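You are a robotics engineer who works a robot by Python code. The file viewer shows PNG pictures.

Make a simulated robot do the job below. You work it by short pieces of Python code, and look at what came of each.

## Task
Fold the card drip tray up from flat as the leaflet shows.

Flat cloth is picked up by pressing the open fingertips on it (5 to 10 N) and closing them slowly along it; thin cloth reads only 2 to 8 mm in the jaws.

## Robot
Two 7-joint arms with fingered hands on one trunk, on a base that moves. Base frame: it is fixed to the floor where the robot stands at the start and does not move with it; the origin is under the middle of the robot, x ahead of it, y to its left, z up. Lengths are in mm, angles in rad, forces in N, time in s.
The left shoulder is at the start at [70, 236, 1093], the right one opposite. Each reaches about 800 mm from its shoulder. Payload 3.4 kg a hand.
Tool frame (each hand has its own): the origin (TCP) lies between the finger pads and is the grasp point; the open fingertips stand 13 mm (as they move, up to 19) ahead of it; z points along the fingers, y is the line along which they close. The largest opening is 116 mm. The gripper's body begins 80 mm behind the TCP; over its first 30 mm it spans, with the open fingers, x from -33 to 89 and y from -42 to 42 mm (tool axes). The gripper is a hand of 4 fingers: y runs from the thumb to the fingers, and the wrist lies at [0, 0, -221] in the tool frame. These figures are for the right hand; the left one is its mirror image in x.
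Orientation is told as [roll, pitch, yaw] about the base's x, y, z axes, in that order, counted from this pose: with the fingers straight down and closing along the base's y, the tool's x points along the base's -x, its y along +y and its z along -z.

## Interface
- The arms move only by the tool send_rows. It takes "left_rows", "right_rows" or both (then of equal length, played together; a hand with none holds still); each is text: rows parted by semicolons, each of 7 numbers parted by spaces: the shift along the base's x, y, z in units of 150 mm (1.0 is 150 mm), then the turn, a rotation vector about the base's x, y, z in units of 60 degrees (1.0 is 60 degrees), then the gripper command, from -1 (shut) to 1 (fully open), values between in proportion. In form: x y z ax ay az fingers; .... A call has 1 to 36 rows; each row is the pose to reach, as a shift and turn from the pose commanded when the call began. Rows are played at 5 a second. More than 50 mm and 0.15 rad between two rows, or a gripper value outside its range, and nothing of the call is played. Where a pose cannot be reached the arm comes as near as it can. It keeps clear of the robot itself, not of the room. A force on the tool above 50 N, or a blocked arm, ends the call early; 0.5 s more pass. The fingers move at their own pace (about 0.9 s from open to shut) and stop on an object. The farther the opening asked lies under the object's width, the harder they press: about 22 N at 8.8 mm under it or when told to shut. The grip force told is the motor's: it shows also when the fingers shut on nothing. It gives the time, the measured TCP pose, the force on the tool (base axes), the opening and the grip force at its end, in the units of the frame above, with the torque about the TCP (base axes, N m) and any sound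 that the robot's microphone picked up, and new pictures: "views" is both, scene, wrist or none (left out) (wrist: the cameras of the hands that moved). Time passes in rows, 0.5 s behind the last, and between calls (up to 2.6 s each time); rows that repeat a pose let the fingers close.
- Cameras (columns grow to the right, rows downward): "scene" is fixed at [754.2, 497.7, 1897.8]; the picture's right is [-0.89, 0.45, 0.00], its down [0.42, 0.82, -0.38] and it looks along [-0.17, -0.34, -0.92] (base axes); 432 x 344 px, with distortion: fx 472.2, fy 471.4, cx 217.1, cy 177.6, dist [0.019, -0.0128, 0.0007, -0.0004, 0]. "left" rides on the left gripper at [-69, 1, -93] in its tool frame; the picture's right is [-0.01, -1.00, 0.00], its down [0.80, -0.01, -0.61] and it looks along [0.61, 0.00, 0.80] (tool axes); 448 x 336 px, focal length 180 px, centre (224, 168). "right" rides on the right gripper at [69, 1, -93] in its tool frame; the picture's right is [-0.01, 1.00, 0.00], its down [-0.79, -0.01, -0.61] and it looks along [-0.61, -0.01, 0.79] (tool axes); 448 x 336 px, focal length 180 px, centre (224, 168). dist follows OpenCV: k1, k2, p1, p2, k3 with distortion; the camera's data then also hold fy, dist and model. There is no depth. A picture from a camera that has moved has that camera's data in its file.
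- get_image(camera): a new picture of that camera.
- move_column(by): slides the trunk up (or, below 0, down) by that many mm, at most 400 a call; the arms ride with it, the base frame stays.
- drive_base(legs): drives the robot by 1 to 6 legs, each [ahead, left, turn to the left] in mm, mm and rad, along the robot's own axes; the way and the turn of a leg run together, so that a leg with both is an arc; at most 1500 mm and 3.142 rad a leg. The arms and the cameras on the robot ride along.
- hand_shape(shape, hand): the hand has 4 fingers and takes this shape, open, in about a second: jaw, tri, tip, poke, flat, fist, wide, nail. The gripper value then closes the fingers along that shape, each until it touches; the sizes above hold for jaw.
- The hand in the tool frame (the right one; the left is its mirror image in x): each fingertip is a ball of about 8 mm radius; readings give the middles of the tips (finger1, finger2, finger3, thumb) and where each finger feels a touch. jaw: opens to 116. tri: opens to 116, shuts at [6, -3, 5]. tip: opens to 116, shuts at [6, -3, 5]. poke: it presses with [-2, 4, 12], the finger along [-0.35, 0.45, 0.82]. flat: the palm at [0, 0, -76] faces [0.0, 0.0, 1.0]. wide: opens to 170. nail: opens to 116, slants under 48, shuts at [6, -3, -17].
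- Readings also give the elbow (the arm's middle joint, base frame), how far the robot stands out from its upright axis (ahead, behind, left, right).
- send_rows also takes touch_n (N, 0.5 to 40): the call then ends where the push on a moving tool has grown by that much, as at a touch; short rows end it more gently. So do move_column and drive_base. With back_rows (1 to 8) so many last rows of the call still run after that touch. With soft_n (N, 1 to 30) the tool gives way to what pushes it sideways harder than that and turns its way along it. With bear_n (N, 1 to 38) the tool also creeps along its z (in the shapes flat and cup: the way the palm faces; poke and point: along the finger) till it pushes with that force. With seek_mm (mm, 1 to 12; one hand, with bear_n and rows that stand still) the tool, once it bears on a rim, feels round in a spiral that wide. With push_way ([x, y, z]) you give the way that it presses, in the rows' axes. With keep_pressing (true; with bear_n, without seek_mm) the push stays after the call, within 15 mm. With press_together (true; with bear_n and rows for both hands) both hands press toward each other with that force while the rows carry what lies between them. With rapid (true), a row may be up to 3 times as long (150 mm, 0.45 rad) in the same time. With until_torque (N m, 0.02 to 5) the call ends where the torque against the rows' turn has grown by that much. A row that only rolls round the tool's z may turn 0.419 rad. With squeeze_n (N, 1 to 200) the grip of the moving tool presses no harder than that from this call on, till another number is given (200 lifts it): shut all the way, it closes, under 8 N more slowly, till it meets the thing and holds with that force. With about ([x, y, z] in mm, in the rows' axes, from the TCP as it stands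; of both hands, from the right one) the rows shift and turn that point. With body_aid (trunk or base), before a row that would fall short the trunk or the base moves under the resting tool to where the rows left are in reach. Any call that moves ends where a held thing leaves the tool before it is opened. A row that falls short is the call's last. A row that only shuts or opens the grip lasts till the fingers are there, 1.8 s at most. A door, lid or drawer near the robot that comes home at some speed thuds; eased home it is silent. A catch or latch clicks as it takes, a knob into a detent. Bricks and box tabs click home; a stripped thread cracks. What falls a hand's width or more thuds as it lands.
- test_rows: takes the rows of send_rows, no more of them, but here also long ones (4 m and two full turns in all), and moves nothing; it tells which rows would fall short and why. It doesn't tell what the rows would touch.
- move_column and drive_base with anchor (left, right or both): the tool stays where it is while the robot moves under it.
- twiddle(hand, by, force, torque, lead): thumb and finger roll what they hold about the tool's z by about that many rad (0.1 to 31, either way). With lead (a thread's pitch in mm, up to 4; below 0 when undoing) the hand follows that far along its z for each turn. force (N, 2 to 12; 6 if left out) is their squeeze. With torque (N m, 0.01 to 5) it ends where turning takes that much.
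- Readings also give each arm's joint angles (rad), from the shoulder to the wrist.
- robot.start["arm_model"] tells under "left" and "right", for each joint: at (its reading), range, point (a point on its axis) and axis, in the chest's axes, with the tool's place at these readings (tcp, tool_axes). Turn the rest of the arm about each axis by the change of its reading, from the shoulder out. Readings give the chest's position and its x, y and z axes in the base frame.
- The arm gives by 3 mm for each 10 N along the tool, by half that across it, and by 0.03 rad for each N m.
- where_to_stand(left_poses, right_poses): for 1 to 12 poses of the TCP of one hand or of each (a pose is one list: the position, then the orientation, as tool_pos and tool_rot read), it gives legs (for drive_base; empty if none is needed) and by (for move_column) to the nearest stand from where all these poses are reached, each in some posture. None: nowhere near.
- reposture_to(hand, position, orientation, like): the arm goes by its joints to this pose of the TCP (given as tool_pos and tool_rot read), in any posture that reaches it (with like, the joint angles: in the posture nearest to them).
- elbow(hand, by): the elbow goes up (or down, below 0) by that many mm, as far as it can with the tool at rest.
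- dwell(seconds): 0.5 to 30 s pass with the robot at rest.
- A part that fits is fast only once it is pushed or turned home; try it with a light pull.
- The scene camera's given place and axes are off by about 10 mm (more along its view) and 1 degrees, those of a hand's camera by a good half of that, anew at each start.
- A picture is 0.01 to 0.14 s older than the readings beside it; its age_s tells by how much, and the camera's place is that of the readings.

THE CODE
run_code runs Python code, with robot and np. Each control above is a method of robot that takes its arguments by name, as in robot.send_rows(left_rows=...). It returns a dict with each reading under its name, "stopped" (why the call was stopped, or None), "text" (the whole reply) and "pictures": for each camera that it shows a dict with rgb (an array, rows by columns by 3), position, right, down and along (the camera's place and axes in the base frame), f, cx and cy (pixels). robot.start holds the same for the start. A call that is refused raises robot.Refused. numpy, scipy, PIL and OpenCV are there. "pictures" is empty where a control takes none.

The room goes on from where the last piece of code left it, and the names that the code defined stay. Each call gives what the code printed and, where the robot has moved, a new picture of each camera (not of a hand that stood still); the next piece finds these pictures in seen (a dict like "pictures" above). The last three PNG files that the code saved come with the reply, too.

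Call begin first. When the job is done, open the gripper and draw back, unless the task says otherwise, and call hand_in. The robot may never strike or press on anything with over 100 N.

Request:
begin()

```text
The code runs in /workdir/runs/start0.
time_s: 0.0
left_tool_pos: [451.6, 318.7, 967.3]
left_tool_rot: [-0.002, 0.001, 0.0]
left_contact_force: [-0.6, -0.5, -0.3]
left_wrist_torque: [-0.02, 0.0, -0.01]
left_finger_gap: 115.9
left_grip_force: 0.0
left_shape: jaw
left_fingertips: [[-19.2, 66.1, 4.9], [19.4, 67.3, 4.5], [18.9, -66.4, 4.7], [-19.3, -65.5, 5.2]]
left_joint angles: [1.241, 1.079, -0.86, 1.82, -1.627, 2.011, -0.895]
left_elbow: [217.1, 467.2, 1062.0]
right_tool_pos: [409.8, -27.1, 1004.3]
right_tool_rot: [-0.001, 0.001, 0.002]
right_contact_force: [0.2, 0.6, 1.2]
right_wrist_torque: [0.02, 0.0, -0.03]
right_finger_gap: 115.7
right_grip_force: 0.0
right_shape: jaw
right_fingertips: [[19.2, 66.5, 4.0], [-18.6, 66.7, 4.2], [-18.8, -65.9, 4.9], [19.0, -65.9, 5.4]]
right_joint angles: [1.538, 0.311, -1.122, 1.731, -1.532, 2.007, 2.993]
right_elbow: [336.7, -294.1, 1097.3]
trunk travel left (down, up): [-600.0, 340.0]
robot x, y, heading: [-1.6, 1.8, -0.002]
stands out: [548.0, 263.0, 542.0, 360.0]
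chest position: [1.9, 1.0, 1092.9]
chest axes: [[1.0, 0.0, -0.0028], [0.0, 1.0, -0.0011], [0.0028, 0.0011, 1.0]]
at 0 s; pictures: scene, right, left
```

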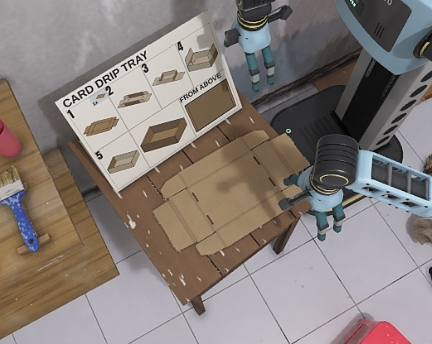

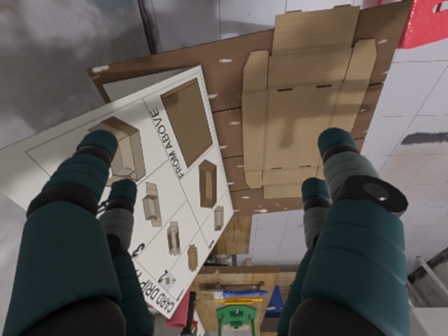

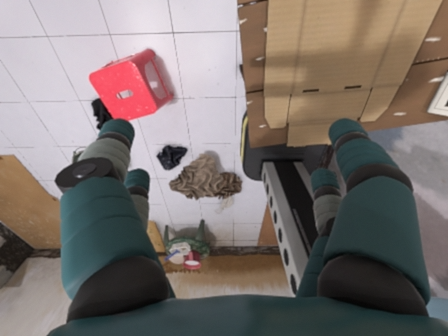

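```python
import numpy as np, cv2, json
from PIL import Image
print(robot.start.keys())
P=robot.start['pictures']
for k,v in P.items():
    print(k,{kk:vv for kk,vv in v.items() if kk!='rgb'})
def up(rgb,name,s=3,box=None):
    im=Image.fromarray(np.asarray(rgb).astype(np.uint8))
    if box: im=im.crop(box)
    im=im.resize((int(im.width*s),int(im.height*s)),Image.LANCZOS); im.save(name)
up(P['scene']['rgb'],'a.png',5,(40,0,330,320))
up(P['right']['rgb'],'b.png',3)
up(P['left']['rgb'],'c.png',3)
print(robot.start['arm_model'])
```

```text
dict_keys(['stopped', 'text', 'time_s', 'left_tool_pos', 'left_tool_rot', 'left_contact_force', 'left_wrist_torque', 'left_finger_gap', 'left_grip_force', 'left_shape', 'left_fingertips', 'left_joint angles', 'left_elbow', 'right_tool_pos', 'right_tool_rot', 'right_contact_force', 'right_wrist_torque', 'right_finger_gap', 'right_grip_force', 'right_shape', 'right_fingertips', 'right_joint angles', 'right_elbow', 'trunk travel left (down, up)', 'robot x, y, heading', 'stands out', 'chest position', 'chest axes', 'pictures', 'arm_model'])
scene {'position': array([ 754.2,  497.7, 1897.8]), 'right': array([-0.8921,  0.4519,  0.    ]), 'down': array([ 0.4177,  0.8246, -0.3816]), 'along': array([-0.1724, -0.3404, -0.9243]), 'f': 472.2, 'cx': 217.1, 'cy': 177.6, 'fy': 471.4, 'dist': array([ 0.019 , -0.0128,  0.0007, -0.0004,  0.    ]), 'model': 'radial', 'age_s': 0.035}
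right {'position': array([ 341.9,  -25.1, 1096.8]), 'right': array([ 0.0076,  1.    , -0.0012]), 'down': array([ 0.795 , -0.0053,  0.6066]), 'along': array([ 0.6066, -0.0055, -0.795 ]), 'f': 180.5, 'cx': 224.0, 'cy': 168.0, 'age_s': 0.023}
left {'position': array([ 521.9,  318.3, 1060.3]), 'right': array([ 0.0087, -1.    ,  0.0013]), 'down': array([-0.7933, -0.0061,  0.6088]), 'along': array([-0.6088, -0.0064, -0.7933]), 'f': 180.5, 'cx': 224.0, 'cy': 168.0, 'age_s': 0.043}
{'left': {'at': [1.24163, 1.07792, -0.86045, 1.82055, -1.62647, 2.00992, -0.89623], 'range': [[-1.15192, 2.96706], [-0.40143, 2.56563], [-2.56563, 2.56563], [0.03491, 2.51327], [-2.86234, 2.86234], [-2.00713, 2.00713], [-3.00197, 3.00197]], 'point': [[66.9, 168.0, 0.5], [66.9, 234.9, 0.5], [103.7, 307.2, -11.8], [213.6, 465.6, -29.1], [300.5, 432.6, 11.1], [445.9, 315.8, 99.4], [446.2, 315.9, 44.4]], 'axis': [[0.0, -1.0, -0.0011], [0.3206, -0.001, 0.9472], [-0.4481, -0.8812, 0.1508], [0.3011, -0.3076, -0.9026], [-0.7048, 0.5658, -0.4279], [0.6246, 0.7809, 0.0038], [-0.0047, -0.0012, 1.0]], 'slides': [False, False, False, False, False, False, False], 'tcp': [447.0, 316.1, -122.0], 'tool_axes': [[-1.0, 0.0, -0.0047], [0.0, 1.0, 0.0012], [0.0047, 0.0012, -1.0]]}, 'right': {'at': [1.53781, 0.31084, -1.12294, 1.73224, -1.53205, 2.00748, 2.99341], 'range': [[-1.15192, 2.96706], [-0.40143, 2.56563], [-2.56563, 2.56563], [0.03491, 2.51327], [-2.86234, 2.86234], [-2.00713, 2.00713], [-3.00197, 3.00197]], 'point': [[66.9, -170.3, 0.1], [66.9, -237.2, 0.0], [145.0, -262.3, -2.4], [335.5, -296.3, 4.3], [376.5, -214.0, 46.6], [403.8, -29.1, 134.2], [404.0, -29.1, 79.2]], 'axis': [[0.0, -1.0, -0.0011], [-0.0302, 0.0011, -0.9995], [0.9517, -0.3058, -0.0291], [-0.1051, -0.4132, 0.9045], [0.132, 0.8958, 0.4245], [-0.989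, 0.1478, -0.0045], [0.0047, 0.0011, -1.0]], 'slides': [False, False, False, False, False, False, False], 'tcp': [404.8, -28.9, -87.2], 'tool_axes': [[-1.0, 0.0001, -0.0047], [0.0001, 1.0, 0.0011], [0.0047, 0.0011, -1.0]]}}
at 0 s; pictures: a.png, b.png, c.png
```

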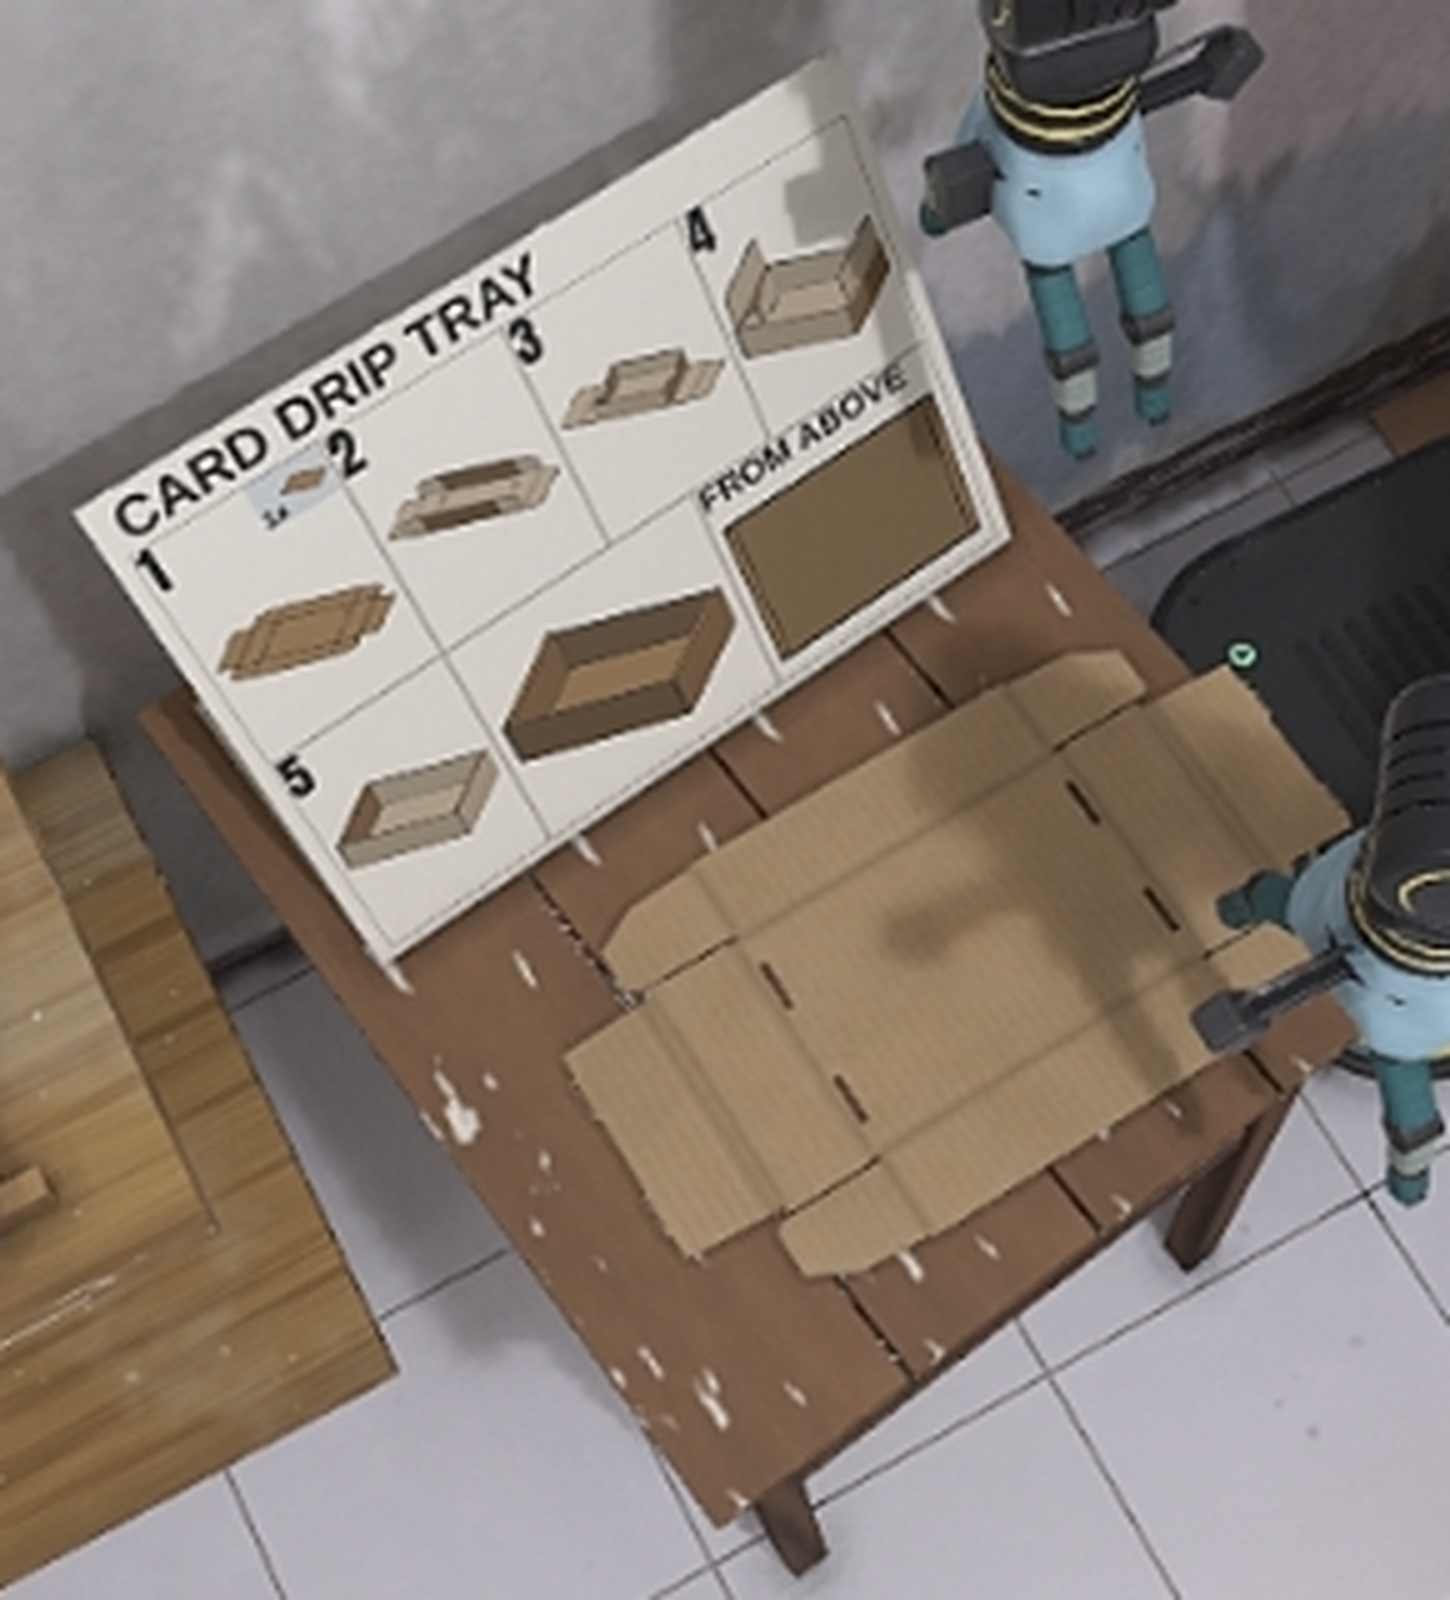

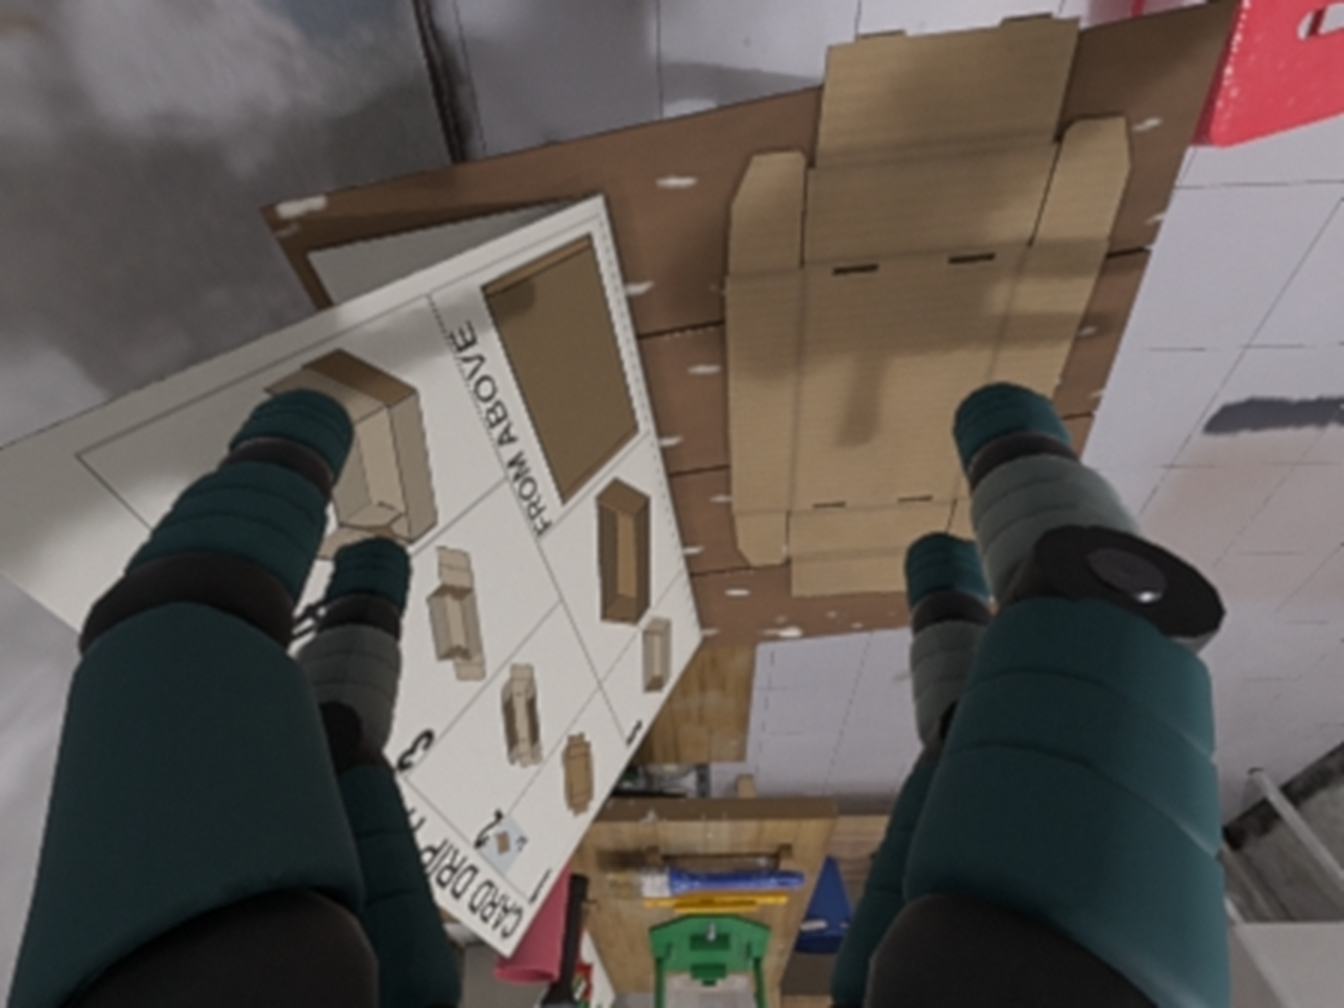

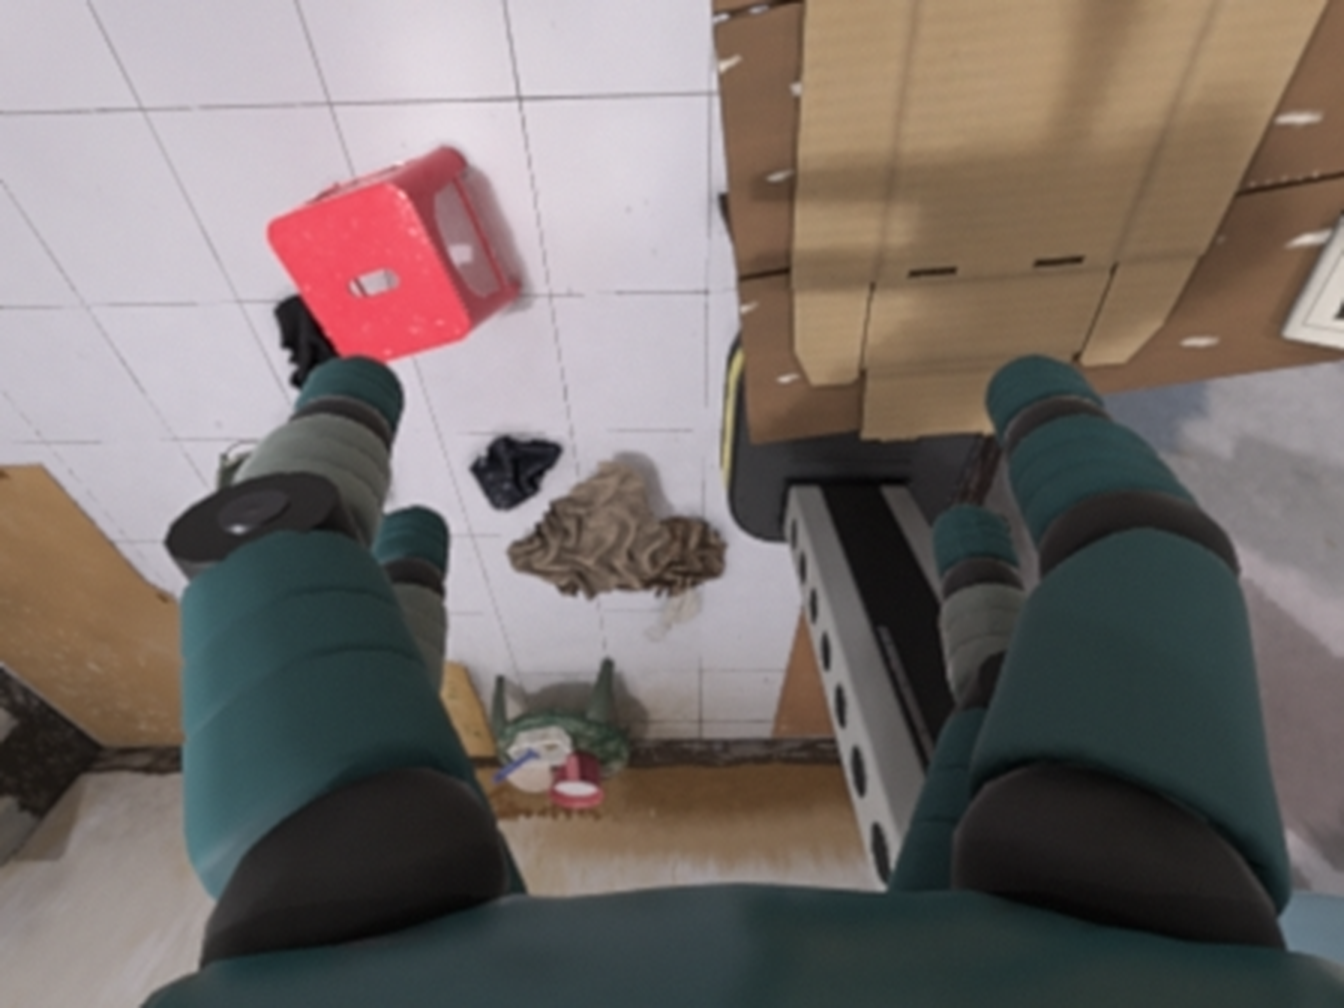

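```python
from scipy.spatial.transform import Rotation as Rot
def ray(c,u,v):
    if 'dist' in c:
        K=np.array([[c['f'],0,c['cx']],[0,c['fy'],c['cy']],[0,0,1]])
        x,y=cv2.undistortPoints(np.array([[[u,v]]],float),K,np.array(c['dist']))[0,0]
    else:
        x=(u-c['cx'])/c['f']; y=(v-c['cy'])/c['f']
    d=np.array(c['along'])+x*np.array(c['right'])+y*np.array(c['down'])
    return np.array(c['position'],float),d/np.linalg.norm(d)
def onz(c,u,v,z):
    o,d=ray(c,u,v); return o+d*(z-o[2])/d[2]
def tri(obs):
    A=np.zeros((3,3));b=np.zeros(3);R=[]
    for c,u,v in obs:
        o,d=ray(c,u,v);M=np.eye(3)-np.outer(d,d);A+=M;b+=M@o;R.append((o,M))
    p=np.linalg.solve(A,b)
    return p,[round(float(np.linalg.norm(M@(p-o))),1) for o,M in R]
def proj(c,p):
    p=np.atleast_2d(np.array(p,float))-c['position']
    X=np.stack([p@c['right'],p@c['down'],p@c['along']],1)
    x=X[:,0]/X[:,2];y=X[:,1]/X[:,2]
    if 'dist' in c:
        k1,k2,p1,p2,k3=c['dist'];r2=x*x+y*y;f=1+k1*r2+k2*r2*r2
        x,y=x*f+2*p1*x*y+p2*(r2+2*x*x),y*f+p1*(r2+2*y*y)+2*p2*x*y
        return np.stack([c['cx']+c['f']*x,c['cy']+c['fy']*y],1)
    return np.stack([c['cx']+c['f']*x,c['cy']+c['f']*y],1)
np.set_printoptions(precision=1,suppress=True,linewidth=160)
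S,Rr,L=P['scene'],P['right'],P['left']
def s(u,v): return (S,40+u/5-.5,v/5-.5)
def r(u,v): return (Rr,u/3-.5,v/3-.5)
def l(u,v): return (L,u/3-.5,v/3-.5)
print('near slot R',tri([s(1083,802),r(855,269),l(1059,262)]),tri([r(855,269),l(1059,262)]))
print('near slot L',tri([s(1162,909),r(971,259),l(932,272)]),tri([r(971,259),l(932,272)]))
print('far slot R',tri([s(777,986),r(829,505)]))
print('far slot L',tri([s(851,1098),r(915,498)]))
def topview(c,z,x0,x1,y0,y1,sc=2,name=None,grid=50):
    # picture: up = +x, left = +y
    xs=np.arange(x1,x0,-1/sc);ys=np.arange(y1,y0,-1/sc)
    X,Y=np.meshgrid(xs,ys,indexing='ij')
    pts=np.stack([X.ravel(),Y.ravel(),np.full(X.size,z)],1)
    uv=proj(c,pts).astype(np.float32)
    uv[((pts-c['position'])@c['along'])<1]=-10
    im=cv2.remap(np.asarray(c['rgb']).astype(np.uint8),uv[:,0].reshape(X.shape),uv[:,1].reshape(X.shape),cv2.INTER_CUBIC)
    im=np.ascontiguousarray(im)
    if grid:
        for x in np.arange(np.ceil(x0/grid)*grid,x1,grid):
            v=int((x1-x)*sc)
            cv2.putText(im,str(int(x)),(2,v-2),0,.45,(255,255,0),1)
            for y in np.arange(np.ceil(y0/grid)*grid,y1,grid):
                u=int((y1-y)*sc);cv2.drawMarker(im,(u,v),(0,255,255),cv2.MARKER_CROSS,7,1)
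        for y in np.arange(np.ceil(y0/grid)*grid,y1,grid):
            u=int((y1-y)*sc);cv2.putText(im,str(int(y)),(u+2,12),0,.45,(255,255,0),1)
    if name: Image.fromarray(im).save(name)
    return im
```

```text
near slot R (array([432.5,  84.9, 733.4]), [17.9, 3.8, 16.9]) (array([439.3,  91.4, 719. ]), [4.4, 4.4])
near slot L (array([426.4, 157.5, 735.2]), [17.5, 1.7, 17.4]) (array([433.3, 165. , 719.9]), [4.4, 4.4])
far slot R (array([613.1,  97.4, 744.7]), [3.0, 3.0])
far slot L (array([606.5, 167.6, 743.3]), [1.6, 1.6])
at 0 s; pictures: none, as the robot has not moved
```

```python
topview(S,725,230,850,-200,380,2,'a.png')
topview(Rr,720,230,850,-200,380,2,'b.png')
topview(L,720,230,850,-200,380,2,'c.png')
```

```text
at 0 s; pictures: a.png, b.png, c.png
```

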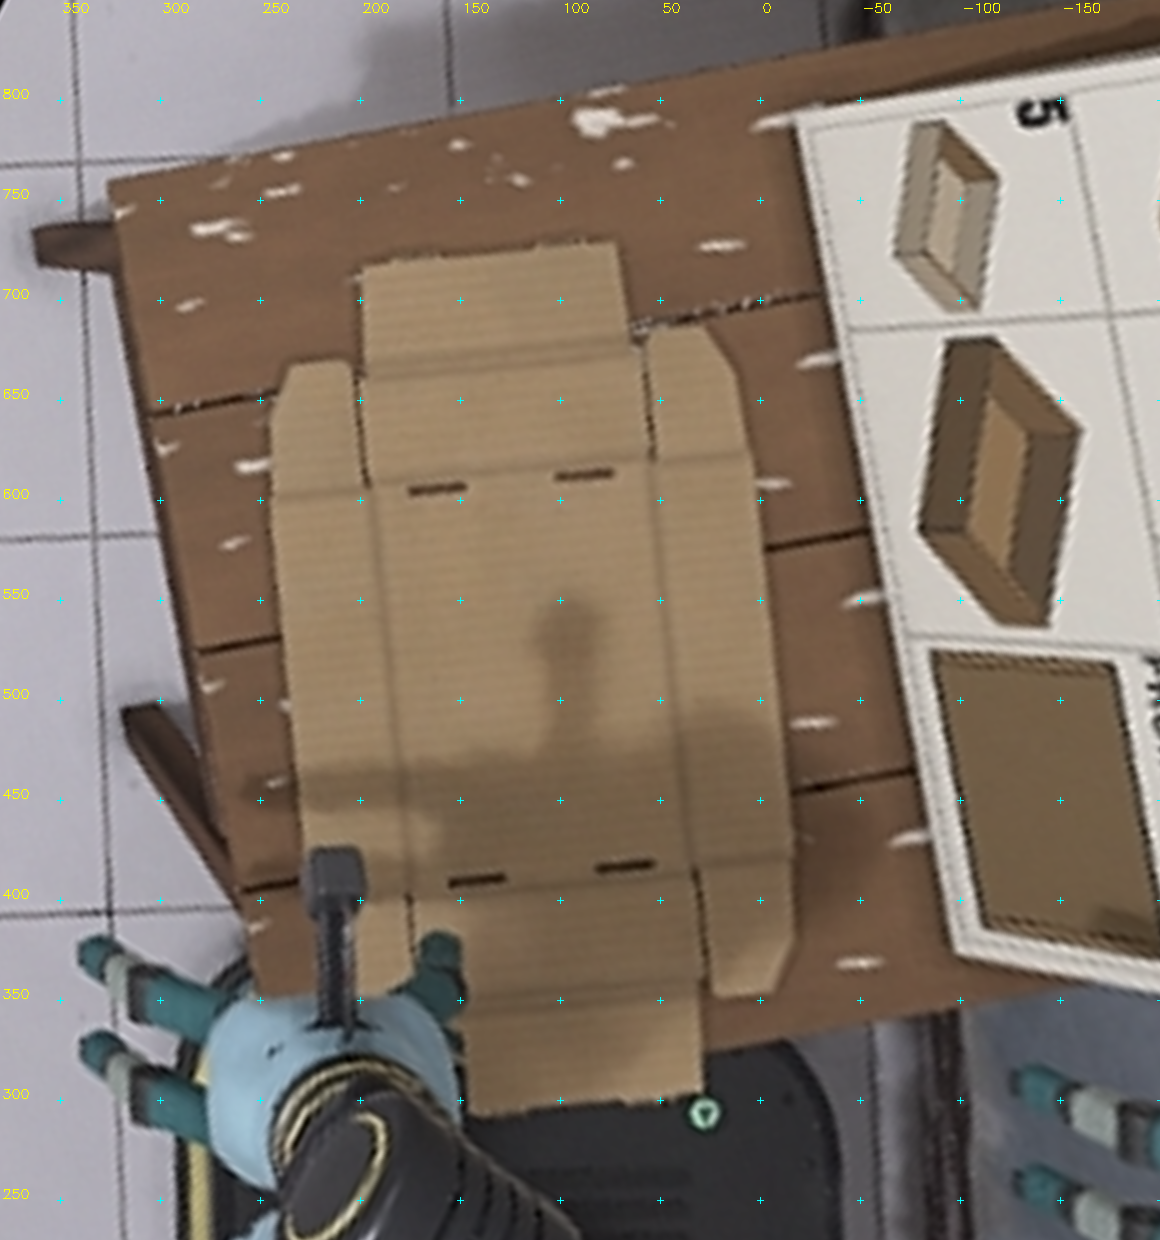

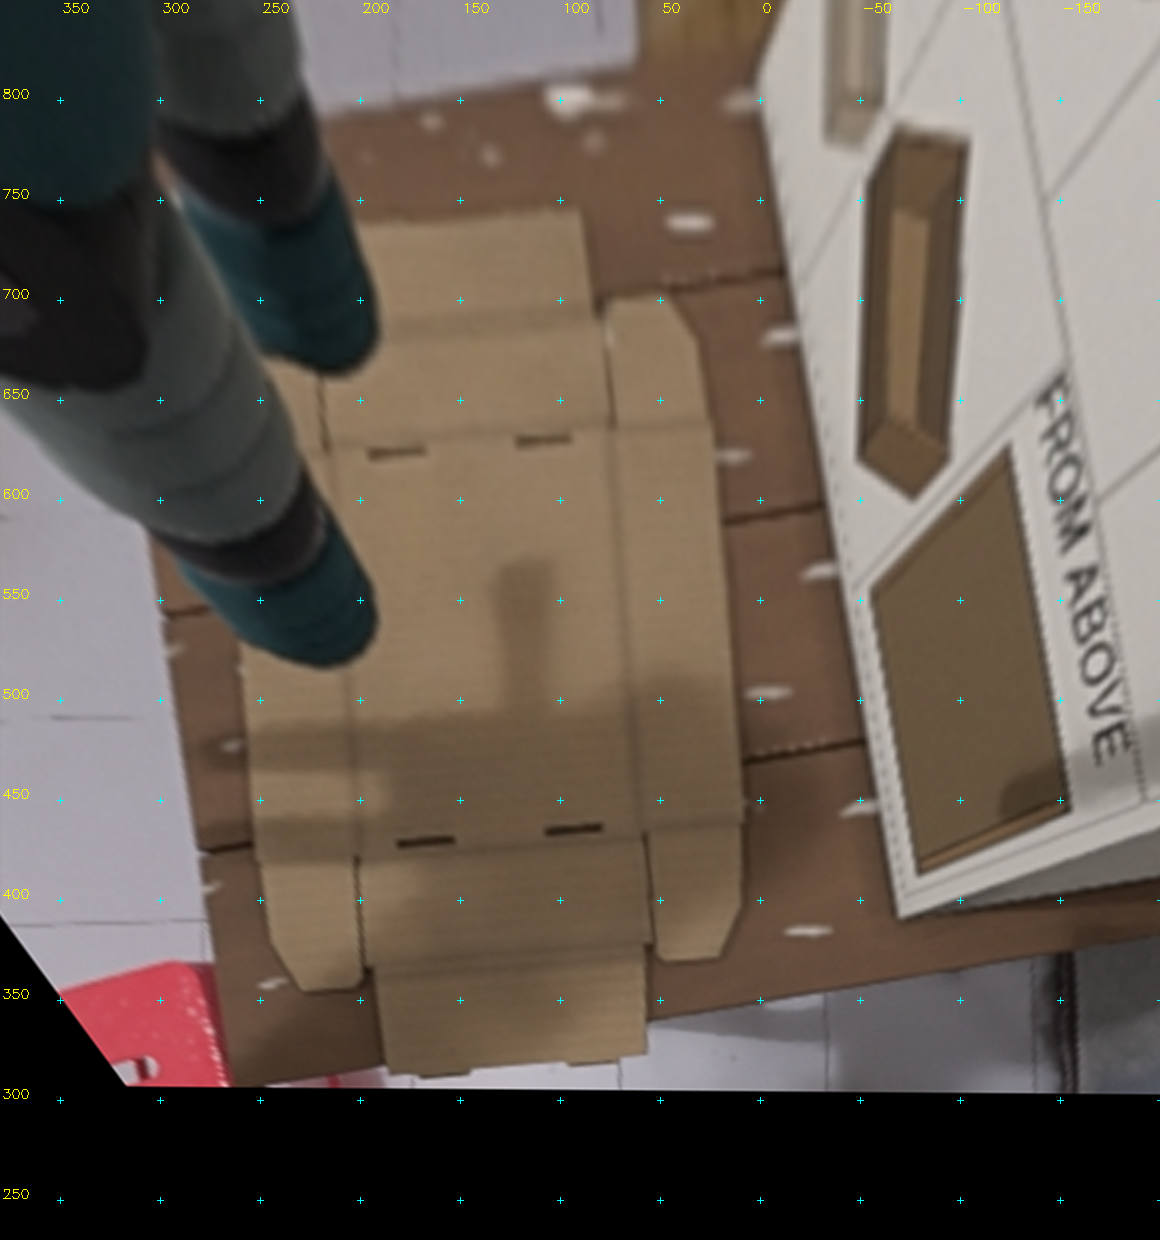

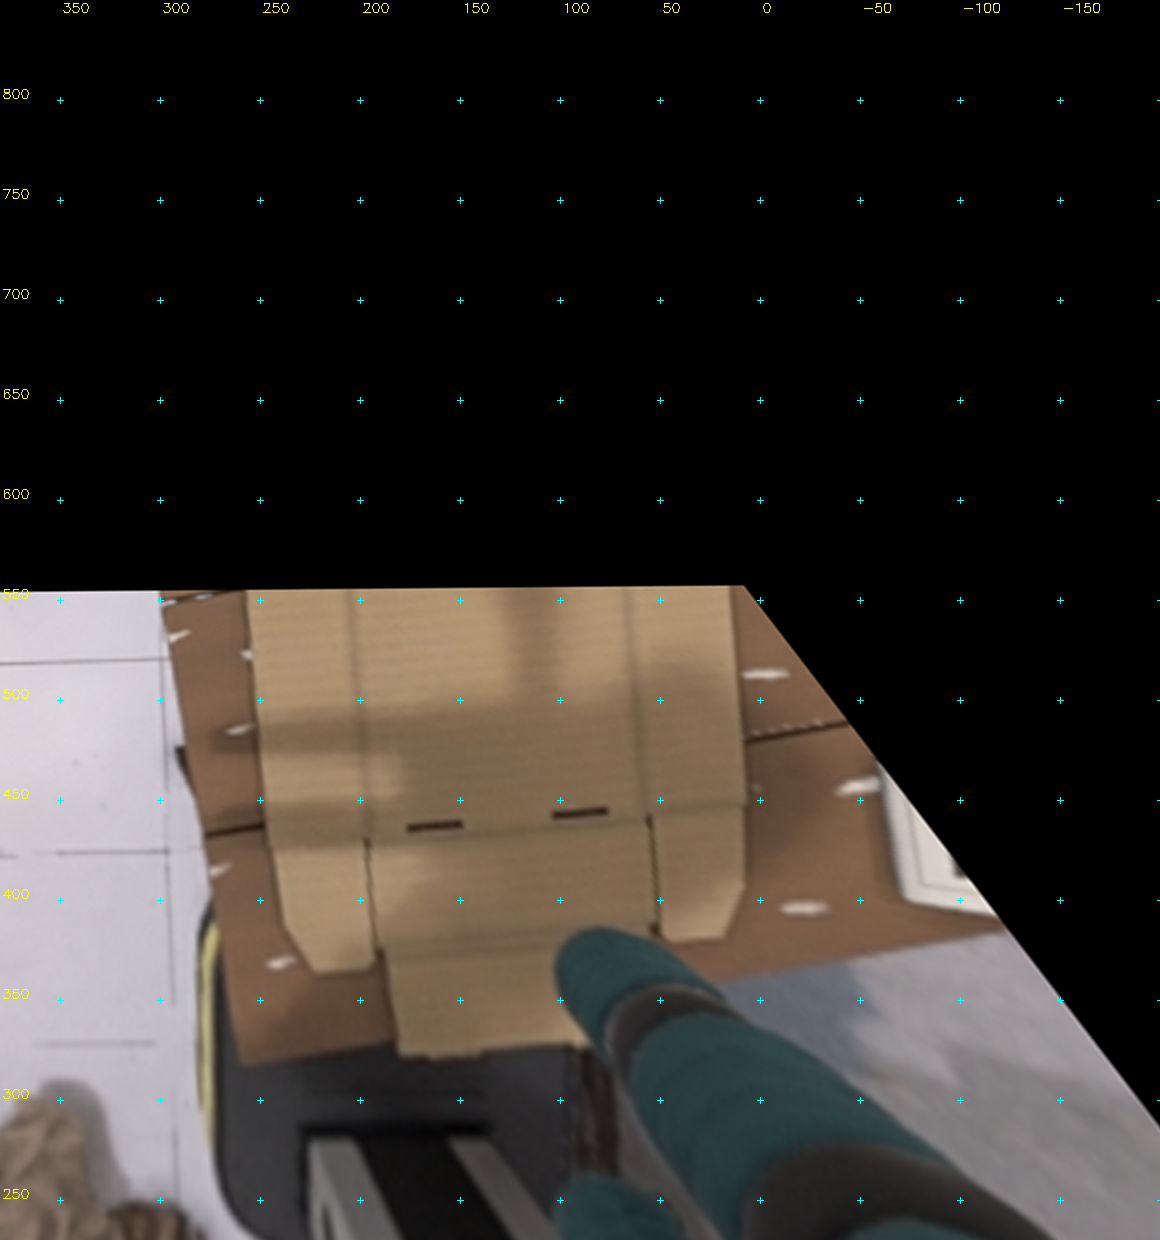

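```python
print('TL',tri([s(73,513),r(512,958)]))
print('BL',tri([s(385,968),r(703,640)]))
print('BR',tri([s(1012,542),r(603,195)]))
print('TR',tri([s(832,55),r(-40,465)]))
R0=np.diag([-1.,1,-1])
def RT(roll=0,pitch=0,yaw=0,deg=True):
    return Rot.from_euler('xyz',[roll,pitch,yaw],degrees=deg).as_matrix()@R0
def rpy(R): return Rot.from_matrix(R@R0.T).as_euler('xyz')
last=robot.start
CMD={}; GR={'left':1.,'right':1.}
def meas(h,res=None):
    res=res or last
    return np.array(res[h+'_tool_pos'],float),RT(*res[h+'_tool_rot'],deg=False)
def sync(h): CMD[h]=meas(h)
sync('left');sync('right')
def show(res=None,hs=('left','right'),tips=False):
    res=res or last
    print('t',res['time_s'],'stopped:',res['stopped'], [ (k,v) for k,v in res.items() if 'sound' in k or 'heard' in k])
    for h in hs:
        print(' ',h,res[h+'_tool_pos'],np.degrees(res[h+'_tool_rot']),'F',res[h+'_contact_force'],'gap',res[h+'_finger_gap'],'grip',res[h+'_grip_force'],'q',np.round(res[h+'_joint angles'],2).tolist())
        if tips: print('   tips',res[h+'_fingertips'])
def interp(h,wps,step=30,astep=0.12):
    p,R=CMD[h];g=GR[h];out=[]
    for w in wps:
        p1=p if w[0] is None else np.array(w[0],float)
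        R1=R if len(w)<2 or w[1] is None else w[1]
        g1=g if len(w)<3 or w[2] is None else w[2]
        rv=Rot.from_matrix(R1@R.T).as_rotvec()
        n=max(1,int(np.ceil(np.linalg.norm(p1-p)/step-1e-6)),int(np.ceil(np.linalg.norm(rv)/astep-1e-6)))
        if len(w)>3: n=max(n,w[3])
        for i in range(1,n+1):
            t=i/n; out.append((p+(p1-p)*t,Rot.from_rotvec(rv*t).as_matrix()@R,g+(g1-g)*t))
        p,R,g=p1,R1,g1
    return out
def rows(h,seq):
    p0,Rc=CMD[h];T=[]
    for p,R,g in seq:
        T.append(' '.join('%.5f'%v for v in list((p-p0)/150)+list(Rot.from_matrix(R@Rc.T).as_rotvec()/(np.pi/3))+[np.clip(g,-1,1)]))
    return '; '.join(T)
LOG=[]
def go(left=None,right=None,step=30,astep=0.12,quiet=False,**kw):
    global last
    seqs={h:interp(h,w,step,astep) for h,w in (('left',left),('right',right)) if w}
    n=max(len(v) for v in seqs.values())
    for h in seqs: seqs[h]+= [seqs[h][-1]]*(n-len(seqs[h]))
    for i in range(0,n,36):
        a={h+'_rows':rows(h,v[i:i+36]) for h,v in seqs.items()}
        last=robot.send_rows(**a,**kw);LOG.append(last['text'])
        for h,v in seqs.items():
            e=v[i:i+36][-1];CMD[h]=(e[0],e[1]);GR[h]=e[2]
        if last['stopped']:
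            for h in seqs: sync(h)
            break
    if not quiet: show(hs=list(seqs))
    return last
def test(left=None,right=None):
    a={h+'_rows':rows(h,interp(h,w,1e4,10)) for h,w in (('left',left),('right',right)) if w}
    t=robot.test_rows(**a);print(t['text']);return t
test(left=[([560,150,950],RT(0,0,95))])
print(robot.start['text'])
```

```text
TL (array([ 825.6, -149.9,  992.1]), [8.9, 8.9])
BL (array([790.8,  -2.9, 740.6]), [5.1, 5.1])
BR (array([387.4, -66.3, 773.8]), [4.8, 4.8])
TR (array([ 416.4, -233.5,  979.8]), [14.6, 14.6])
every row is in reach
left fingertips at the last pose, as now bent (base frame): [[492.0, 162.0, 947.0], [496.0, 124.0, 947.0], [627.0, 135.0, 946.0], [624.0, 173.0, 946.0]]
time_s: 0.0
left_tool_pos: [451.6, 318.7, 967.3]
left_tool_rot: [-0.002, 0.001, 0.0]
left_contact_force: [-0.6, -0.5, -0.3]
left_wrist_torque: [-0.02, 0.0, -0.01]
left_finger_gap: 115.9
left_grip_force: 0.0
left_shape: jaw
left_fingertips: [[-19.2, 66.1, 4.9], [19.4, 67.3, 4.5], [18.9, -66.4, 4.7], [-19.3, -65.5, 5.2]]
left_joint angles: [1.241, 1.079, -0.86, 1.82, -1.627, 2.011, -0.895]
left_elbow: [217.1, 467.2, 1062.0]
right_tool_pos: [409.8, -27.1, 1004.3]
right_tool_rot: [-0.001, 0.001, 0.002]
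right_contact_force: [0.2, 0.6, 1.2]
right_wrist_torque: [0.02, 0.0, -0.03]
right_finger_gap: 115.7
right_grip_force: 0.0
right_shape: jaw
right_fingertips: [[19.2, 66.5, 4.0], [-18.6, 66.7, 4.2], [-18.8, -65.9, 4.9], [19.0, -65.9, 5.4]]
right_joint angles: [1.538, 0.311, -1.122, 1.731, -1.532, 2.007, 2.993]
right_elbow: [336.7, -294.1, 1097.3]
trunk travel left (down, up): [-600.0, 340.0]
robot x, y, heading: [-1.6, 1.8, -0.002]
stands out: [548.0, 263.0, 542.0, 360.0]
chest position: [1.9, 1.0, 1092.9]
chest axes: [[1.0, 0.0, -0.0028], [0.0, 1.0, -0.0011], [0.0028, 0.0011, 1.0]]
at 0 s; pictures: scene
```

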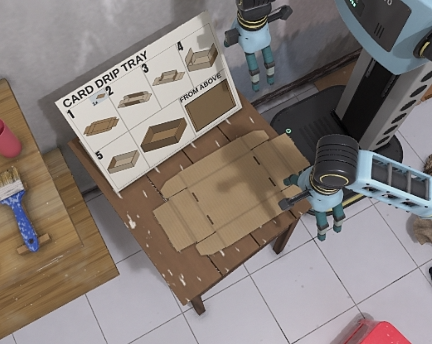

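```python
Rv=Rot.from_euler('z',9,degrees=True).as_matrix()@Rot.from_euler('x',-40,degrees=True).as_matrix()@RT(0,0,90)
print(Rv[:,2])
t=test(left=[([590,110,900],Rv)])
go(left=[([560,200,950],RT(0,0,60)),([590,110,900],Rv)])
c=robot.get_image('left')['pictures']['left']
up(np.rot90(c['rgb'],2),'a.png',3)
```

```text
[ 0.1 -0.6 -0.8]
every row is in reach
left fingertips at the last pose, as now bent (base frame): [[523.0, 109.0, 886.0], [527.0, 81.0, 910.0], [658.0, 101.0, 910.0], [653.0, 130.0, 885.0]]
t 5.0 stopped: None []
  left [590.3, 109.1, 902.2] [ 0.2 40.  99.2] F [-0.1, 0.1, -0.5] gap 115.9 grip 0.1 q [1.2, 0.64, -1.04, 1.29, -1.41, 1.31, 0.68]
Traceback (most recent call last):
  File "code5", line 6, in <module>
    c=robot.get_image('left')['pictures']['left']
      ~~~~~~~~~~~~~~~^^^^^^^^
TypeError: Robot.__getattr__.<locals>.call() takes 0 positional arguments but 1 was given
at 5 s; pictures: scene, left
```

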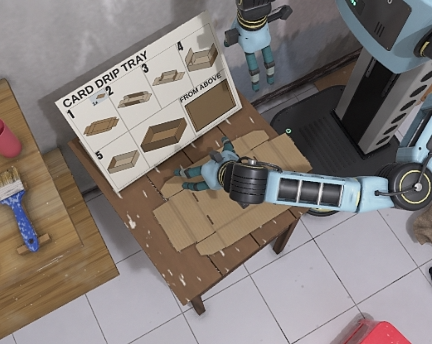

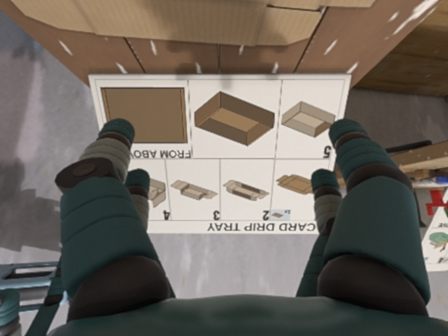

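```python
def pic(cam):
    r_=robot.get_image(camera=cam)
    return r_['pictures'][cam]
go(left=[([590,10,935],Rv)])
c=pic('left');up(np.rot90(c['rgb'],2),'a.png',3)
go(left=[([530,0,935],Rv)])
c=pic('left');up(np.rot90(c['rgb'],2),'b.png',3)
```

```text
t 6.3 stopped: None []
  left [589.5, 8.5, 937.6] [ 0.2 40.  99.2] F [-0.1, 0.4, 0.0] gap 115.9 grip 0.1 q [1.31, 0.42, -1.1, 1.25, -1.49, 1.28, 0.87]
t 7.6 stopped: None []
  left [530.0, -1.2, 935.3] [ 0.2 40.  99.2] F [0.1, -0.6, 0.7] gap 115.9 grip 0.1 q [1.28, 0.56, -1.14, 1.59, -1.5, 1.21, 1.09]
at 8 s; pictures: scene, left, a.png, b.png
```

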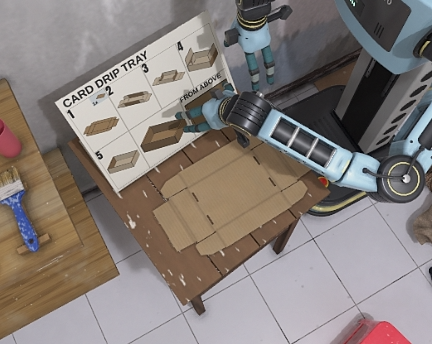

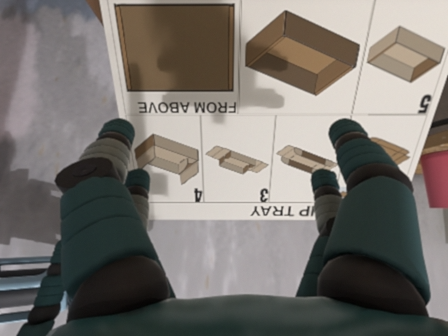

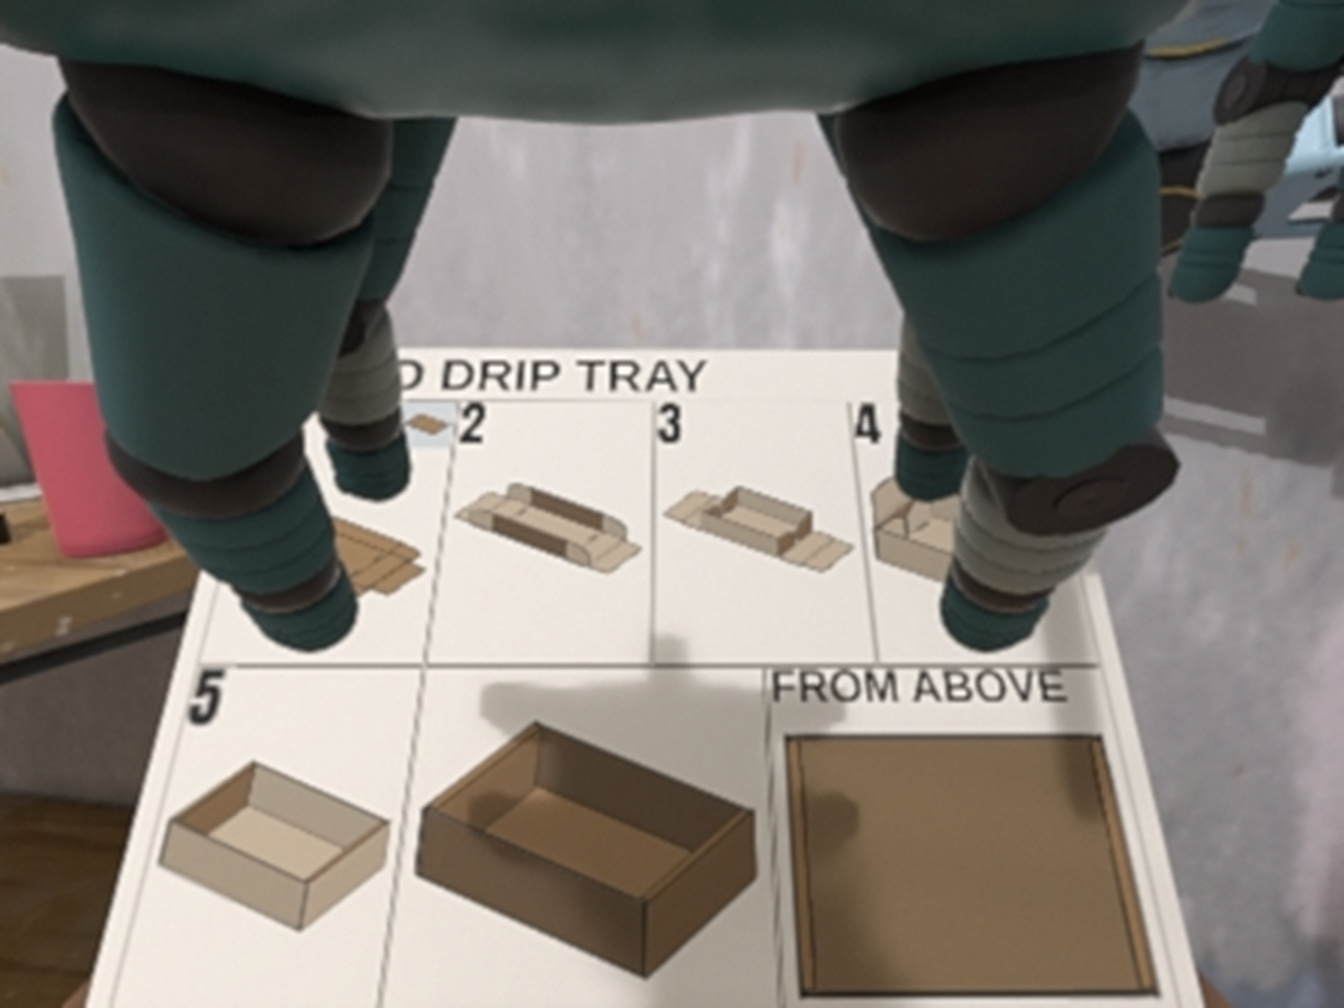

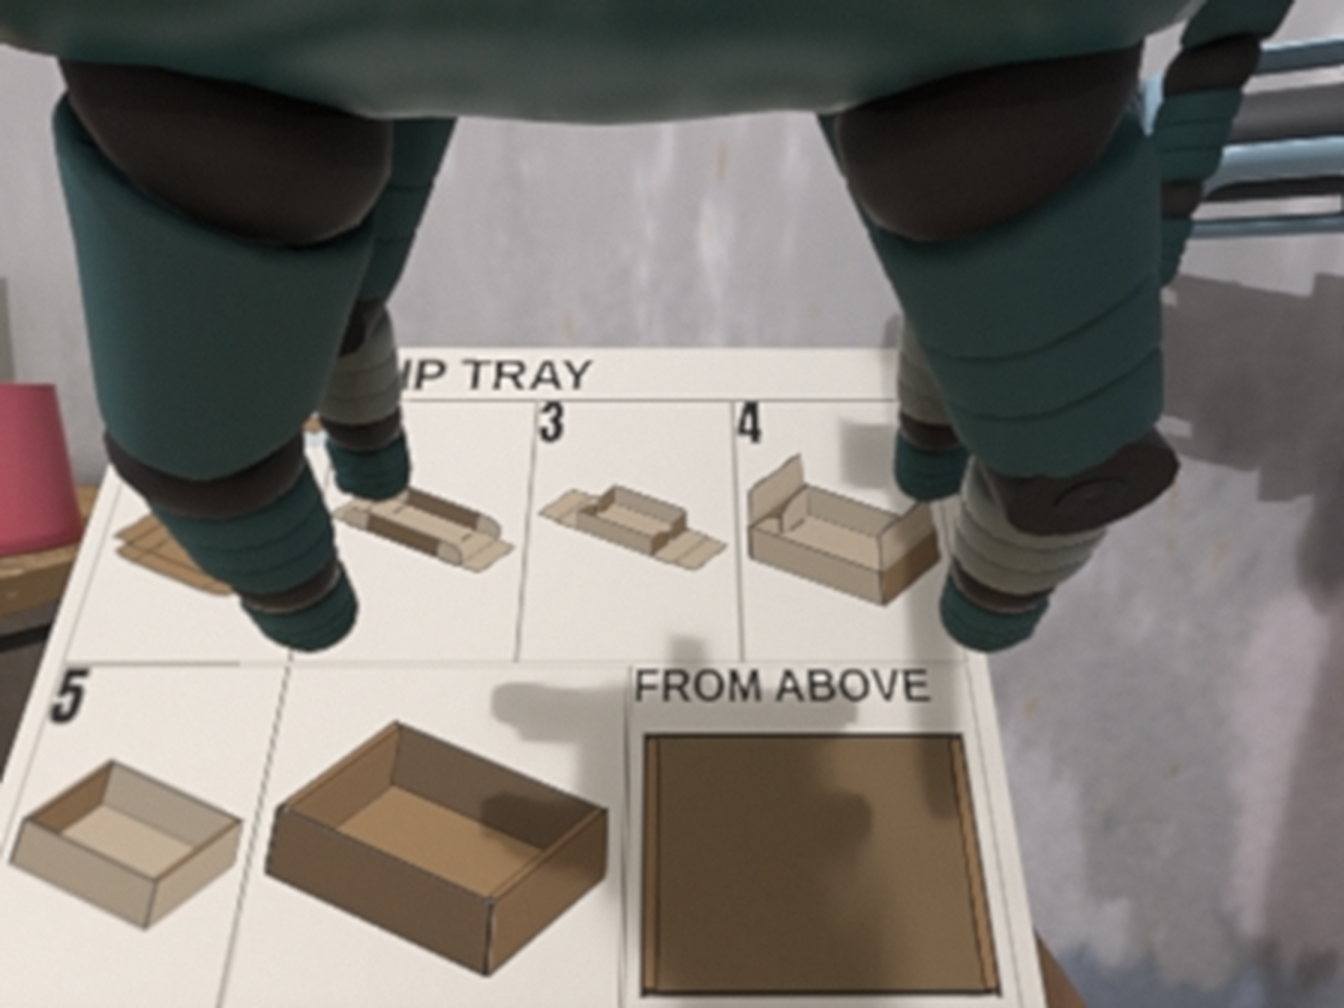

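```python
go(left=[([530,150,935],Rv),([520,270,790],Rv)])
c1=pic('left');up(np.rot90(c1['rgb'],2),'a.png',3)
print(c1['position'])
```

```text
t 10.5 stopped: None []
  left [518.3, 268.3, 791.8] [ 0.3 40.2 99.4] F [0.0, -0.2, 0.4] gap 115.9 grip 0.0 q [0.87, 1.07, -1.01, 1.42, -1.2, 1.2, 0.26]
[499.5 380.2 817. ]
at 11 s; pictures: scene, left, a.png
```

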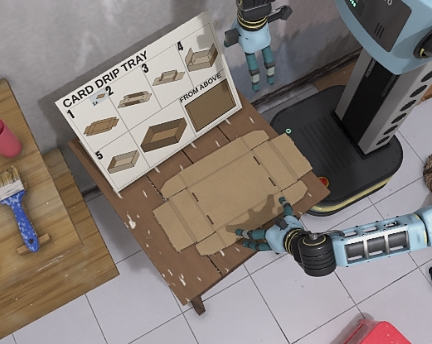

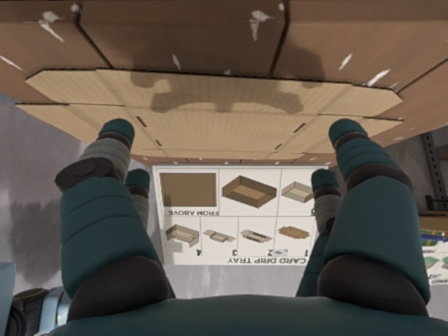

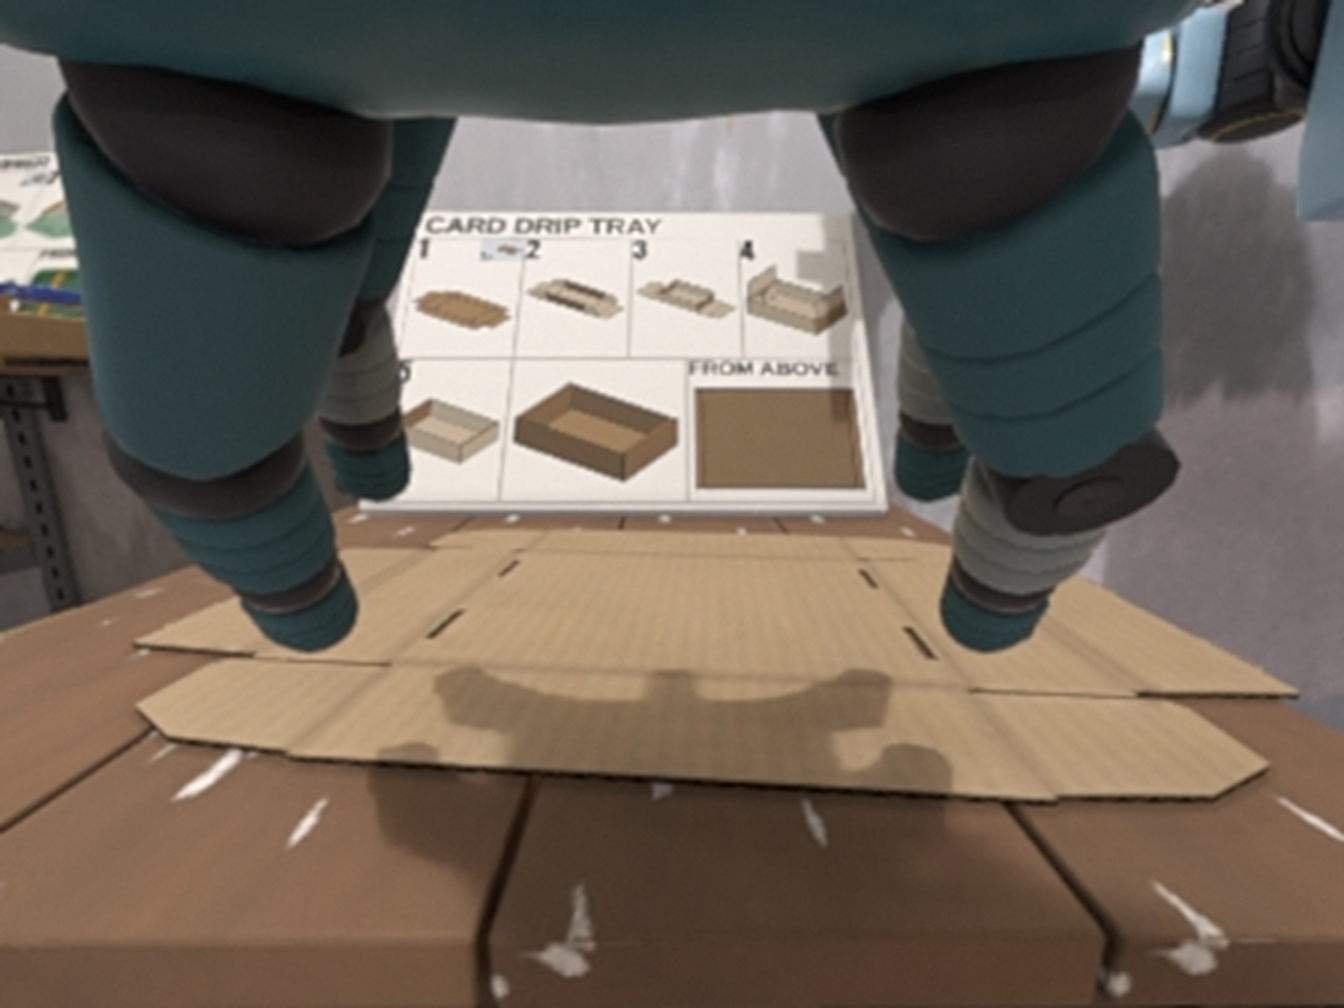

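```python
Rv2=Rot.from_euler('z',9,degrees=True).as_matrix()@Rot.from_euler('x',-20,degrees=True).as_matrix()@RT(0,0,90)
test(left=[([500,390,680],Rv2)])
go(left=[([500,400,800],Rv),([500,400,740],Rv2),([500,385,685],Rv2)],touch_n=5)
c2=pic('left');up(np.rot90(c2['rgb'],2),'a.png',3)
print(c2['position'])
```

```text
every row is in reach
left fingertips at the last pose, as now bent (base frame): [[432.0, 394.0, 670.0], [438.0, 359.0, 683.0], [568.0, 379.0, 683.0], [562.0, 415.0, 670.0]]
t 20.9 stopped: None []
  left [499.0, 384.2, 687.0] [ 0.2 19.9 98.8] F [0.5, 1.1, -0.1] gap 115.9 grip 0.1 q [0.83, 1.04, -1.1, 1.19, -1.47, 1.2, 0.14]
[482.7 478.9 749. ]
at 21 s; pictures: scene, left, a.png
```

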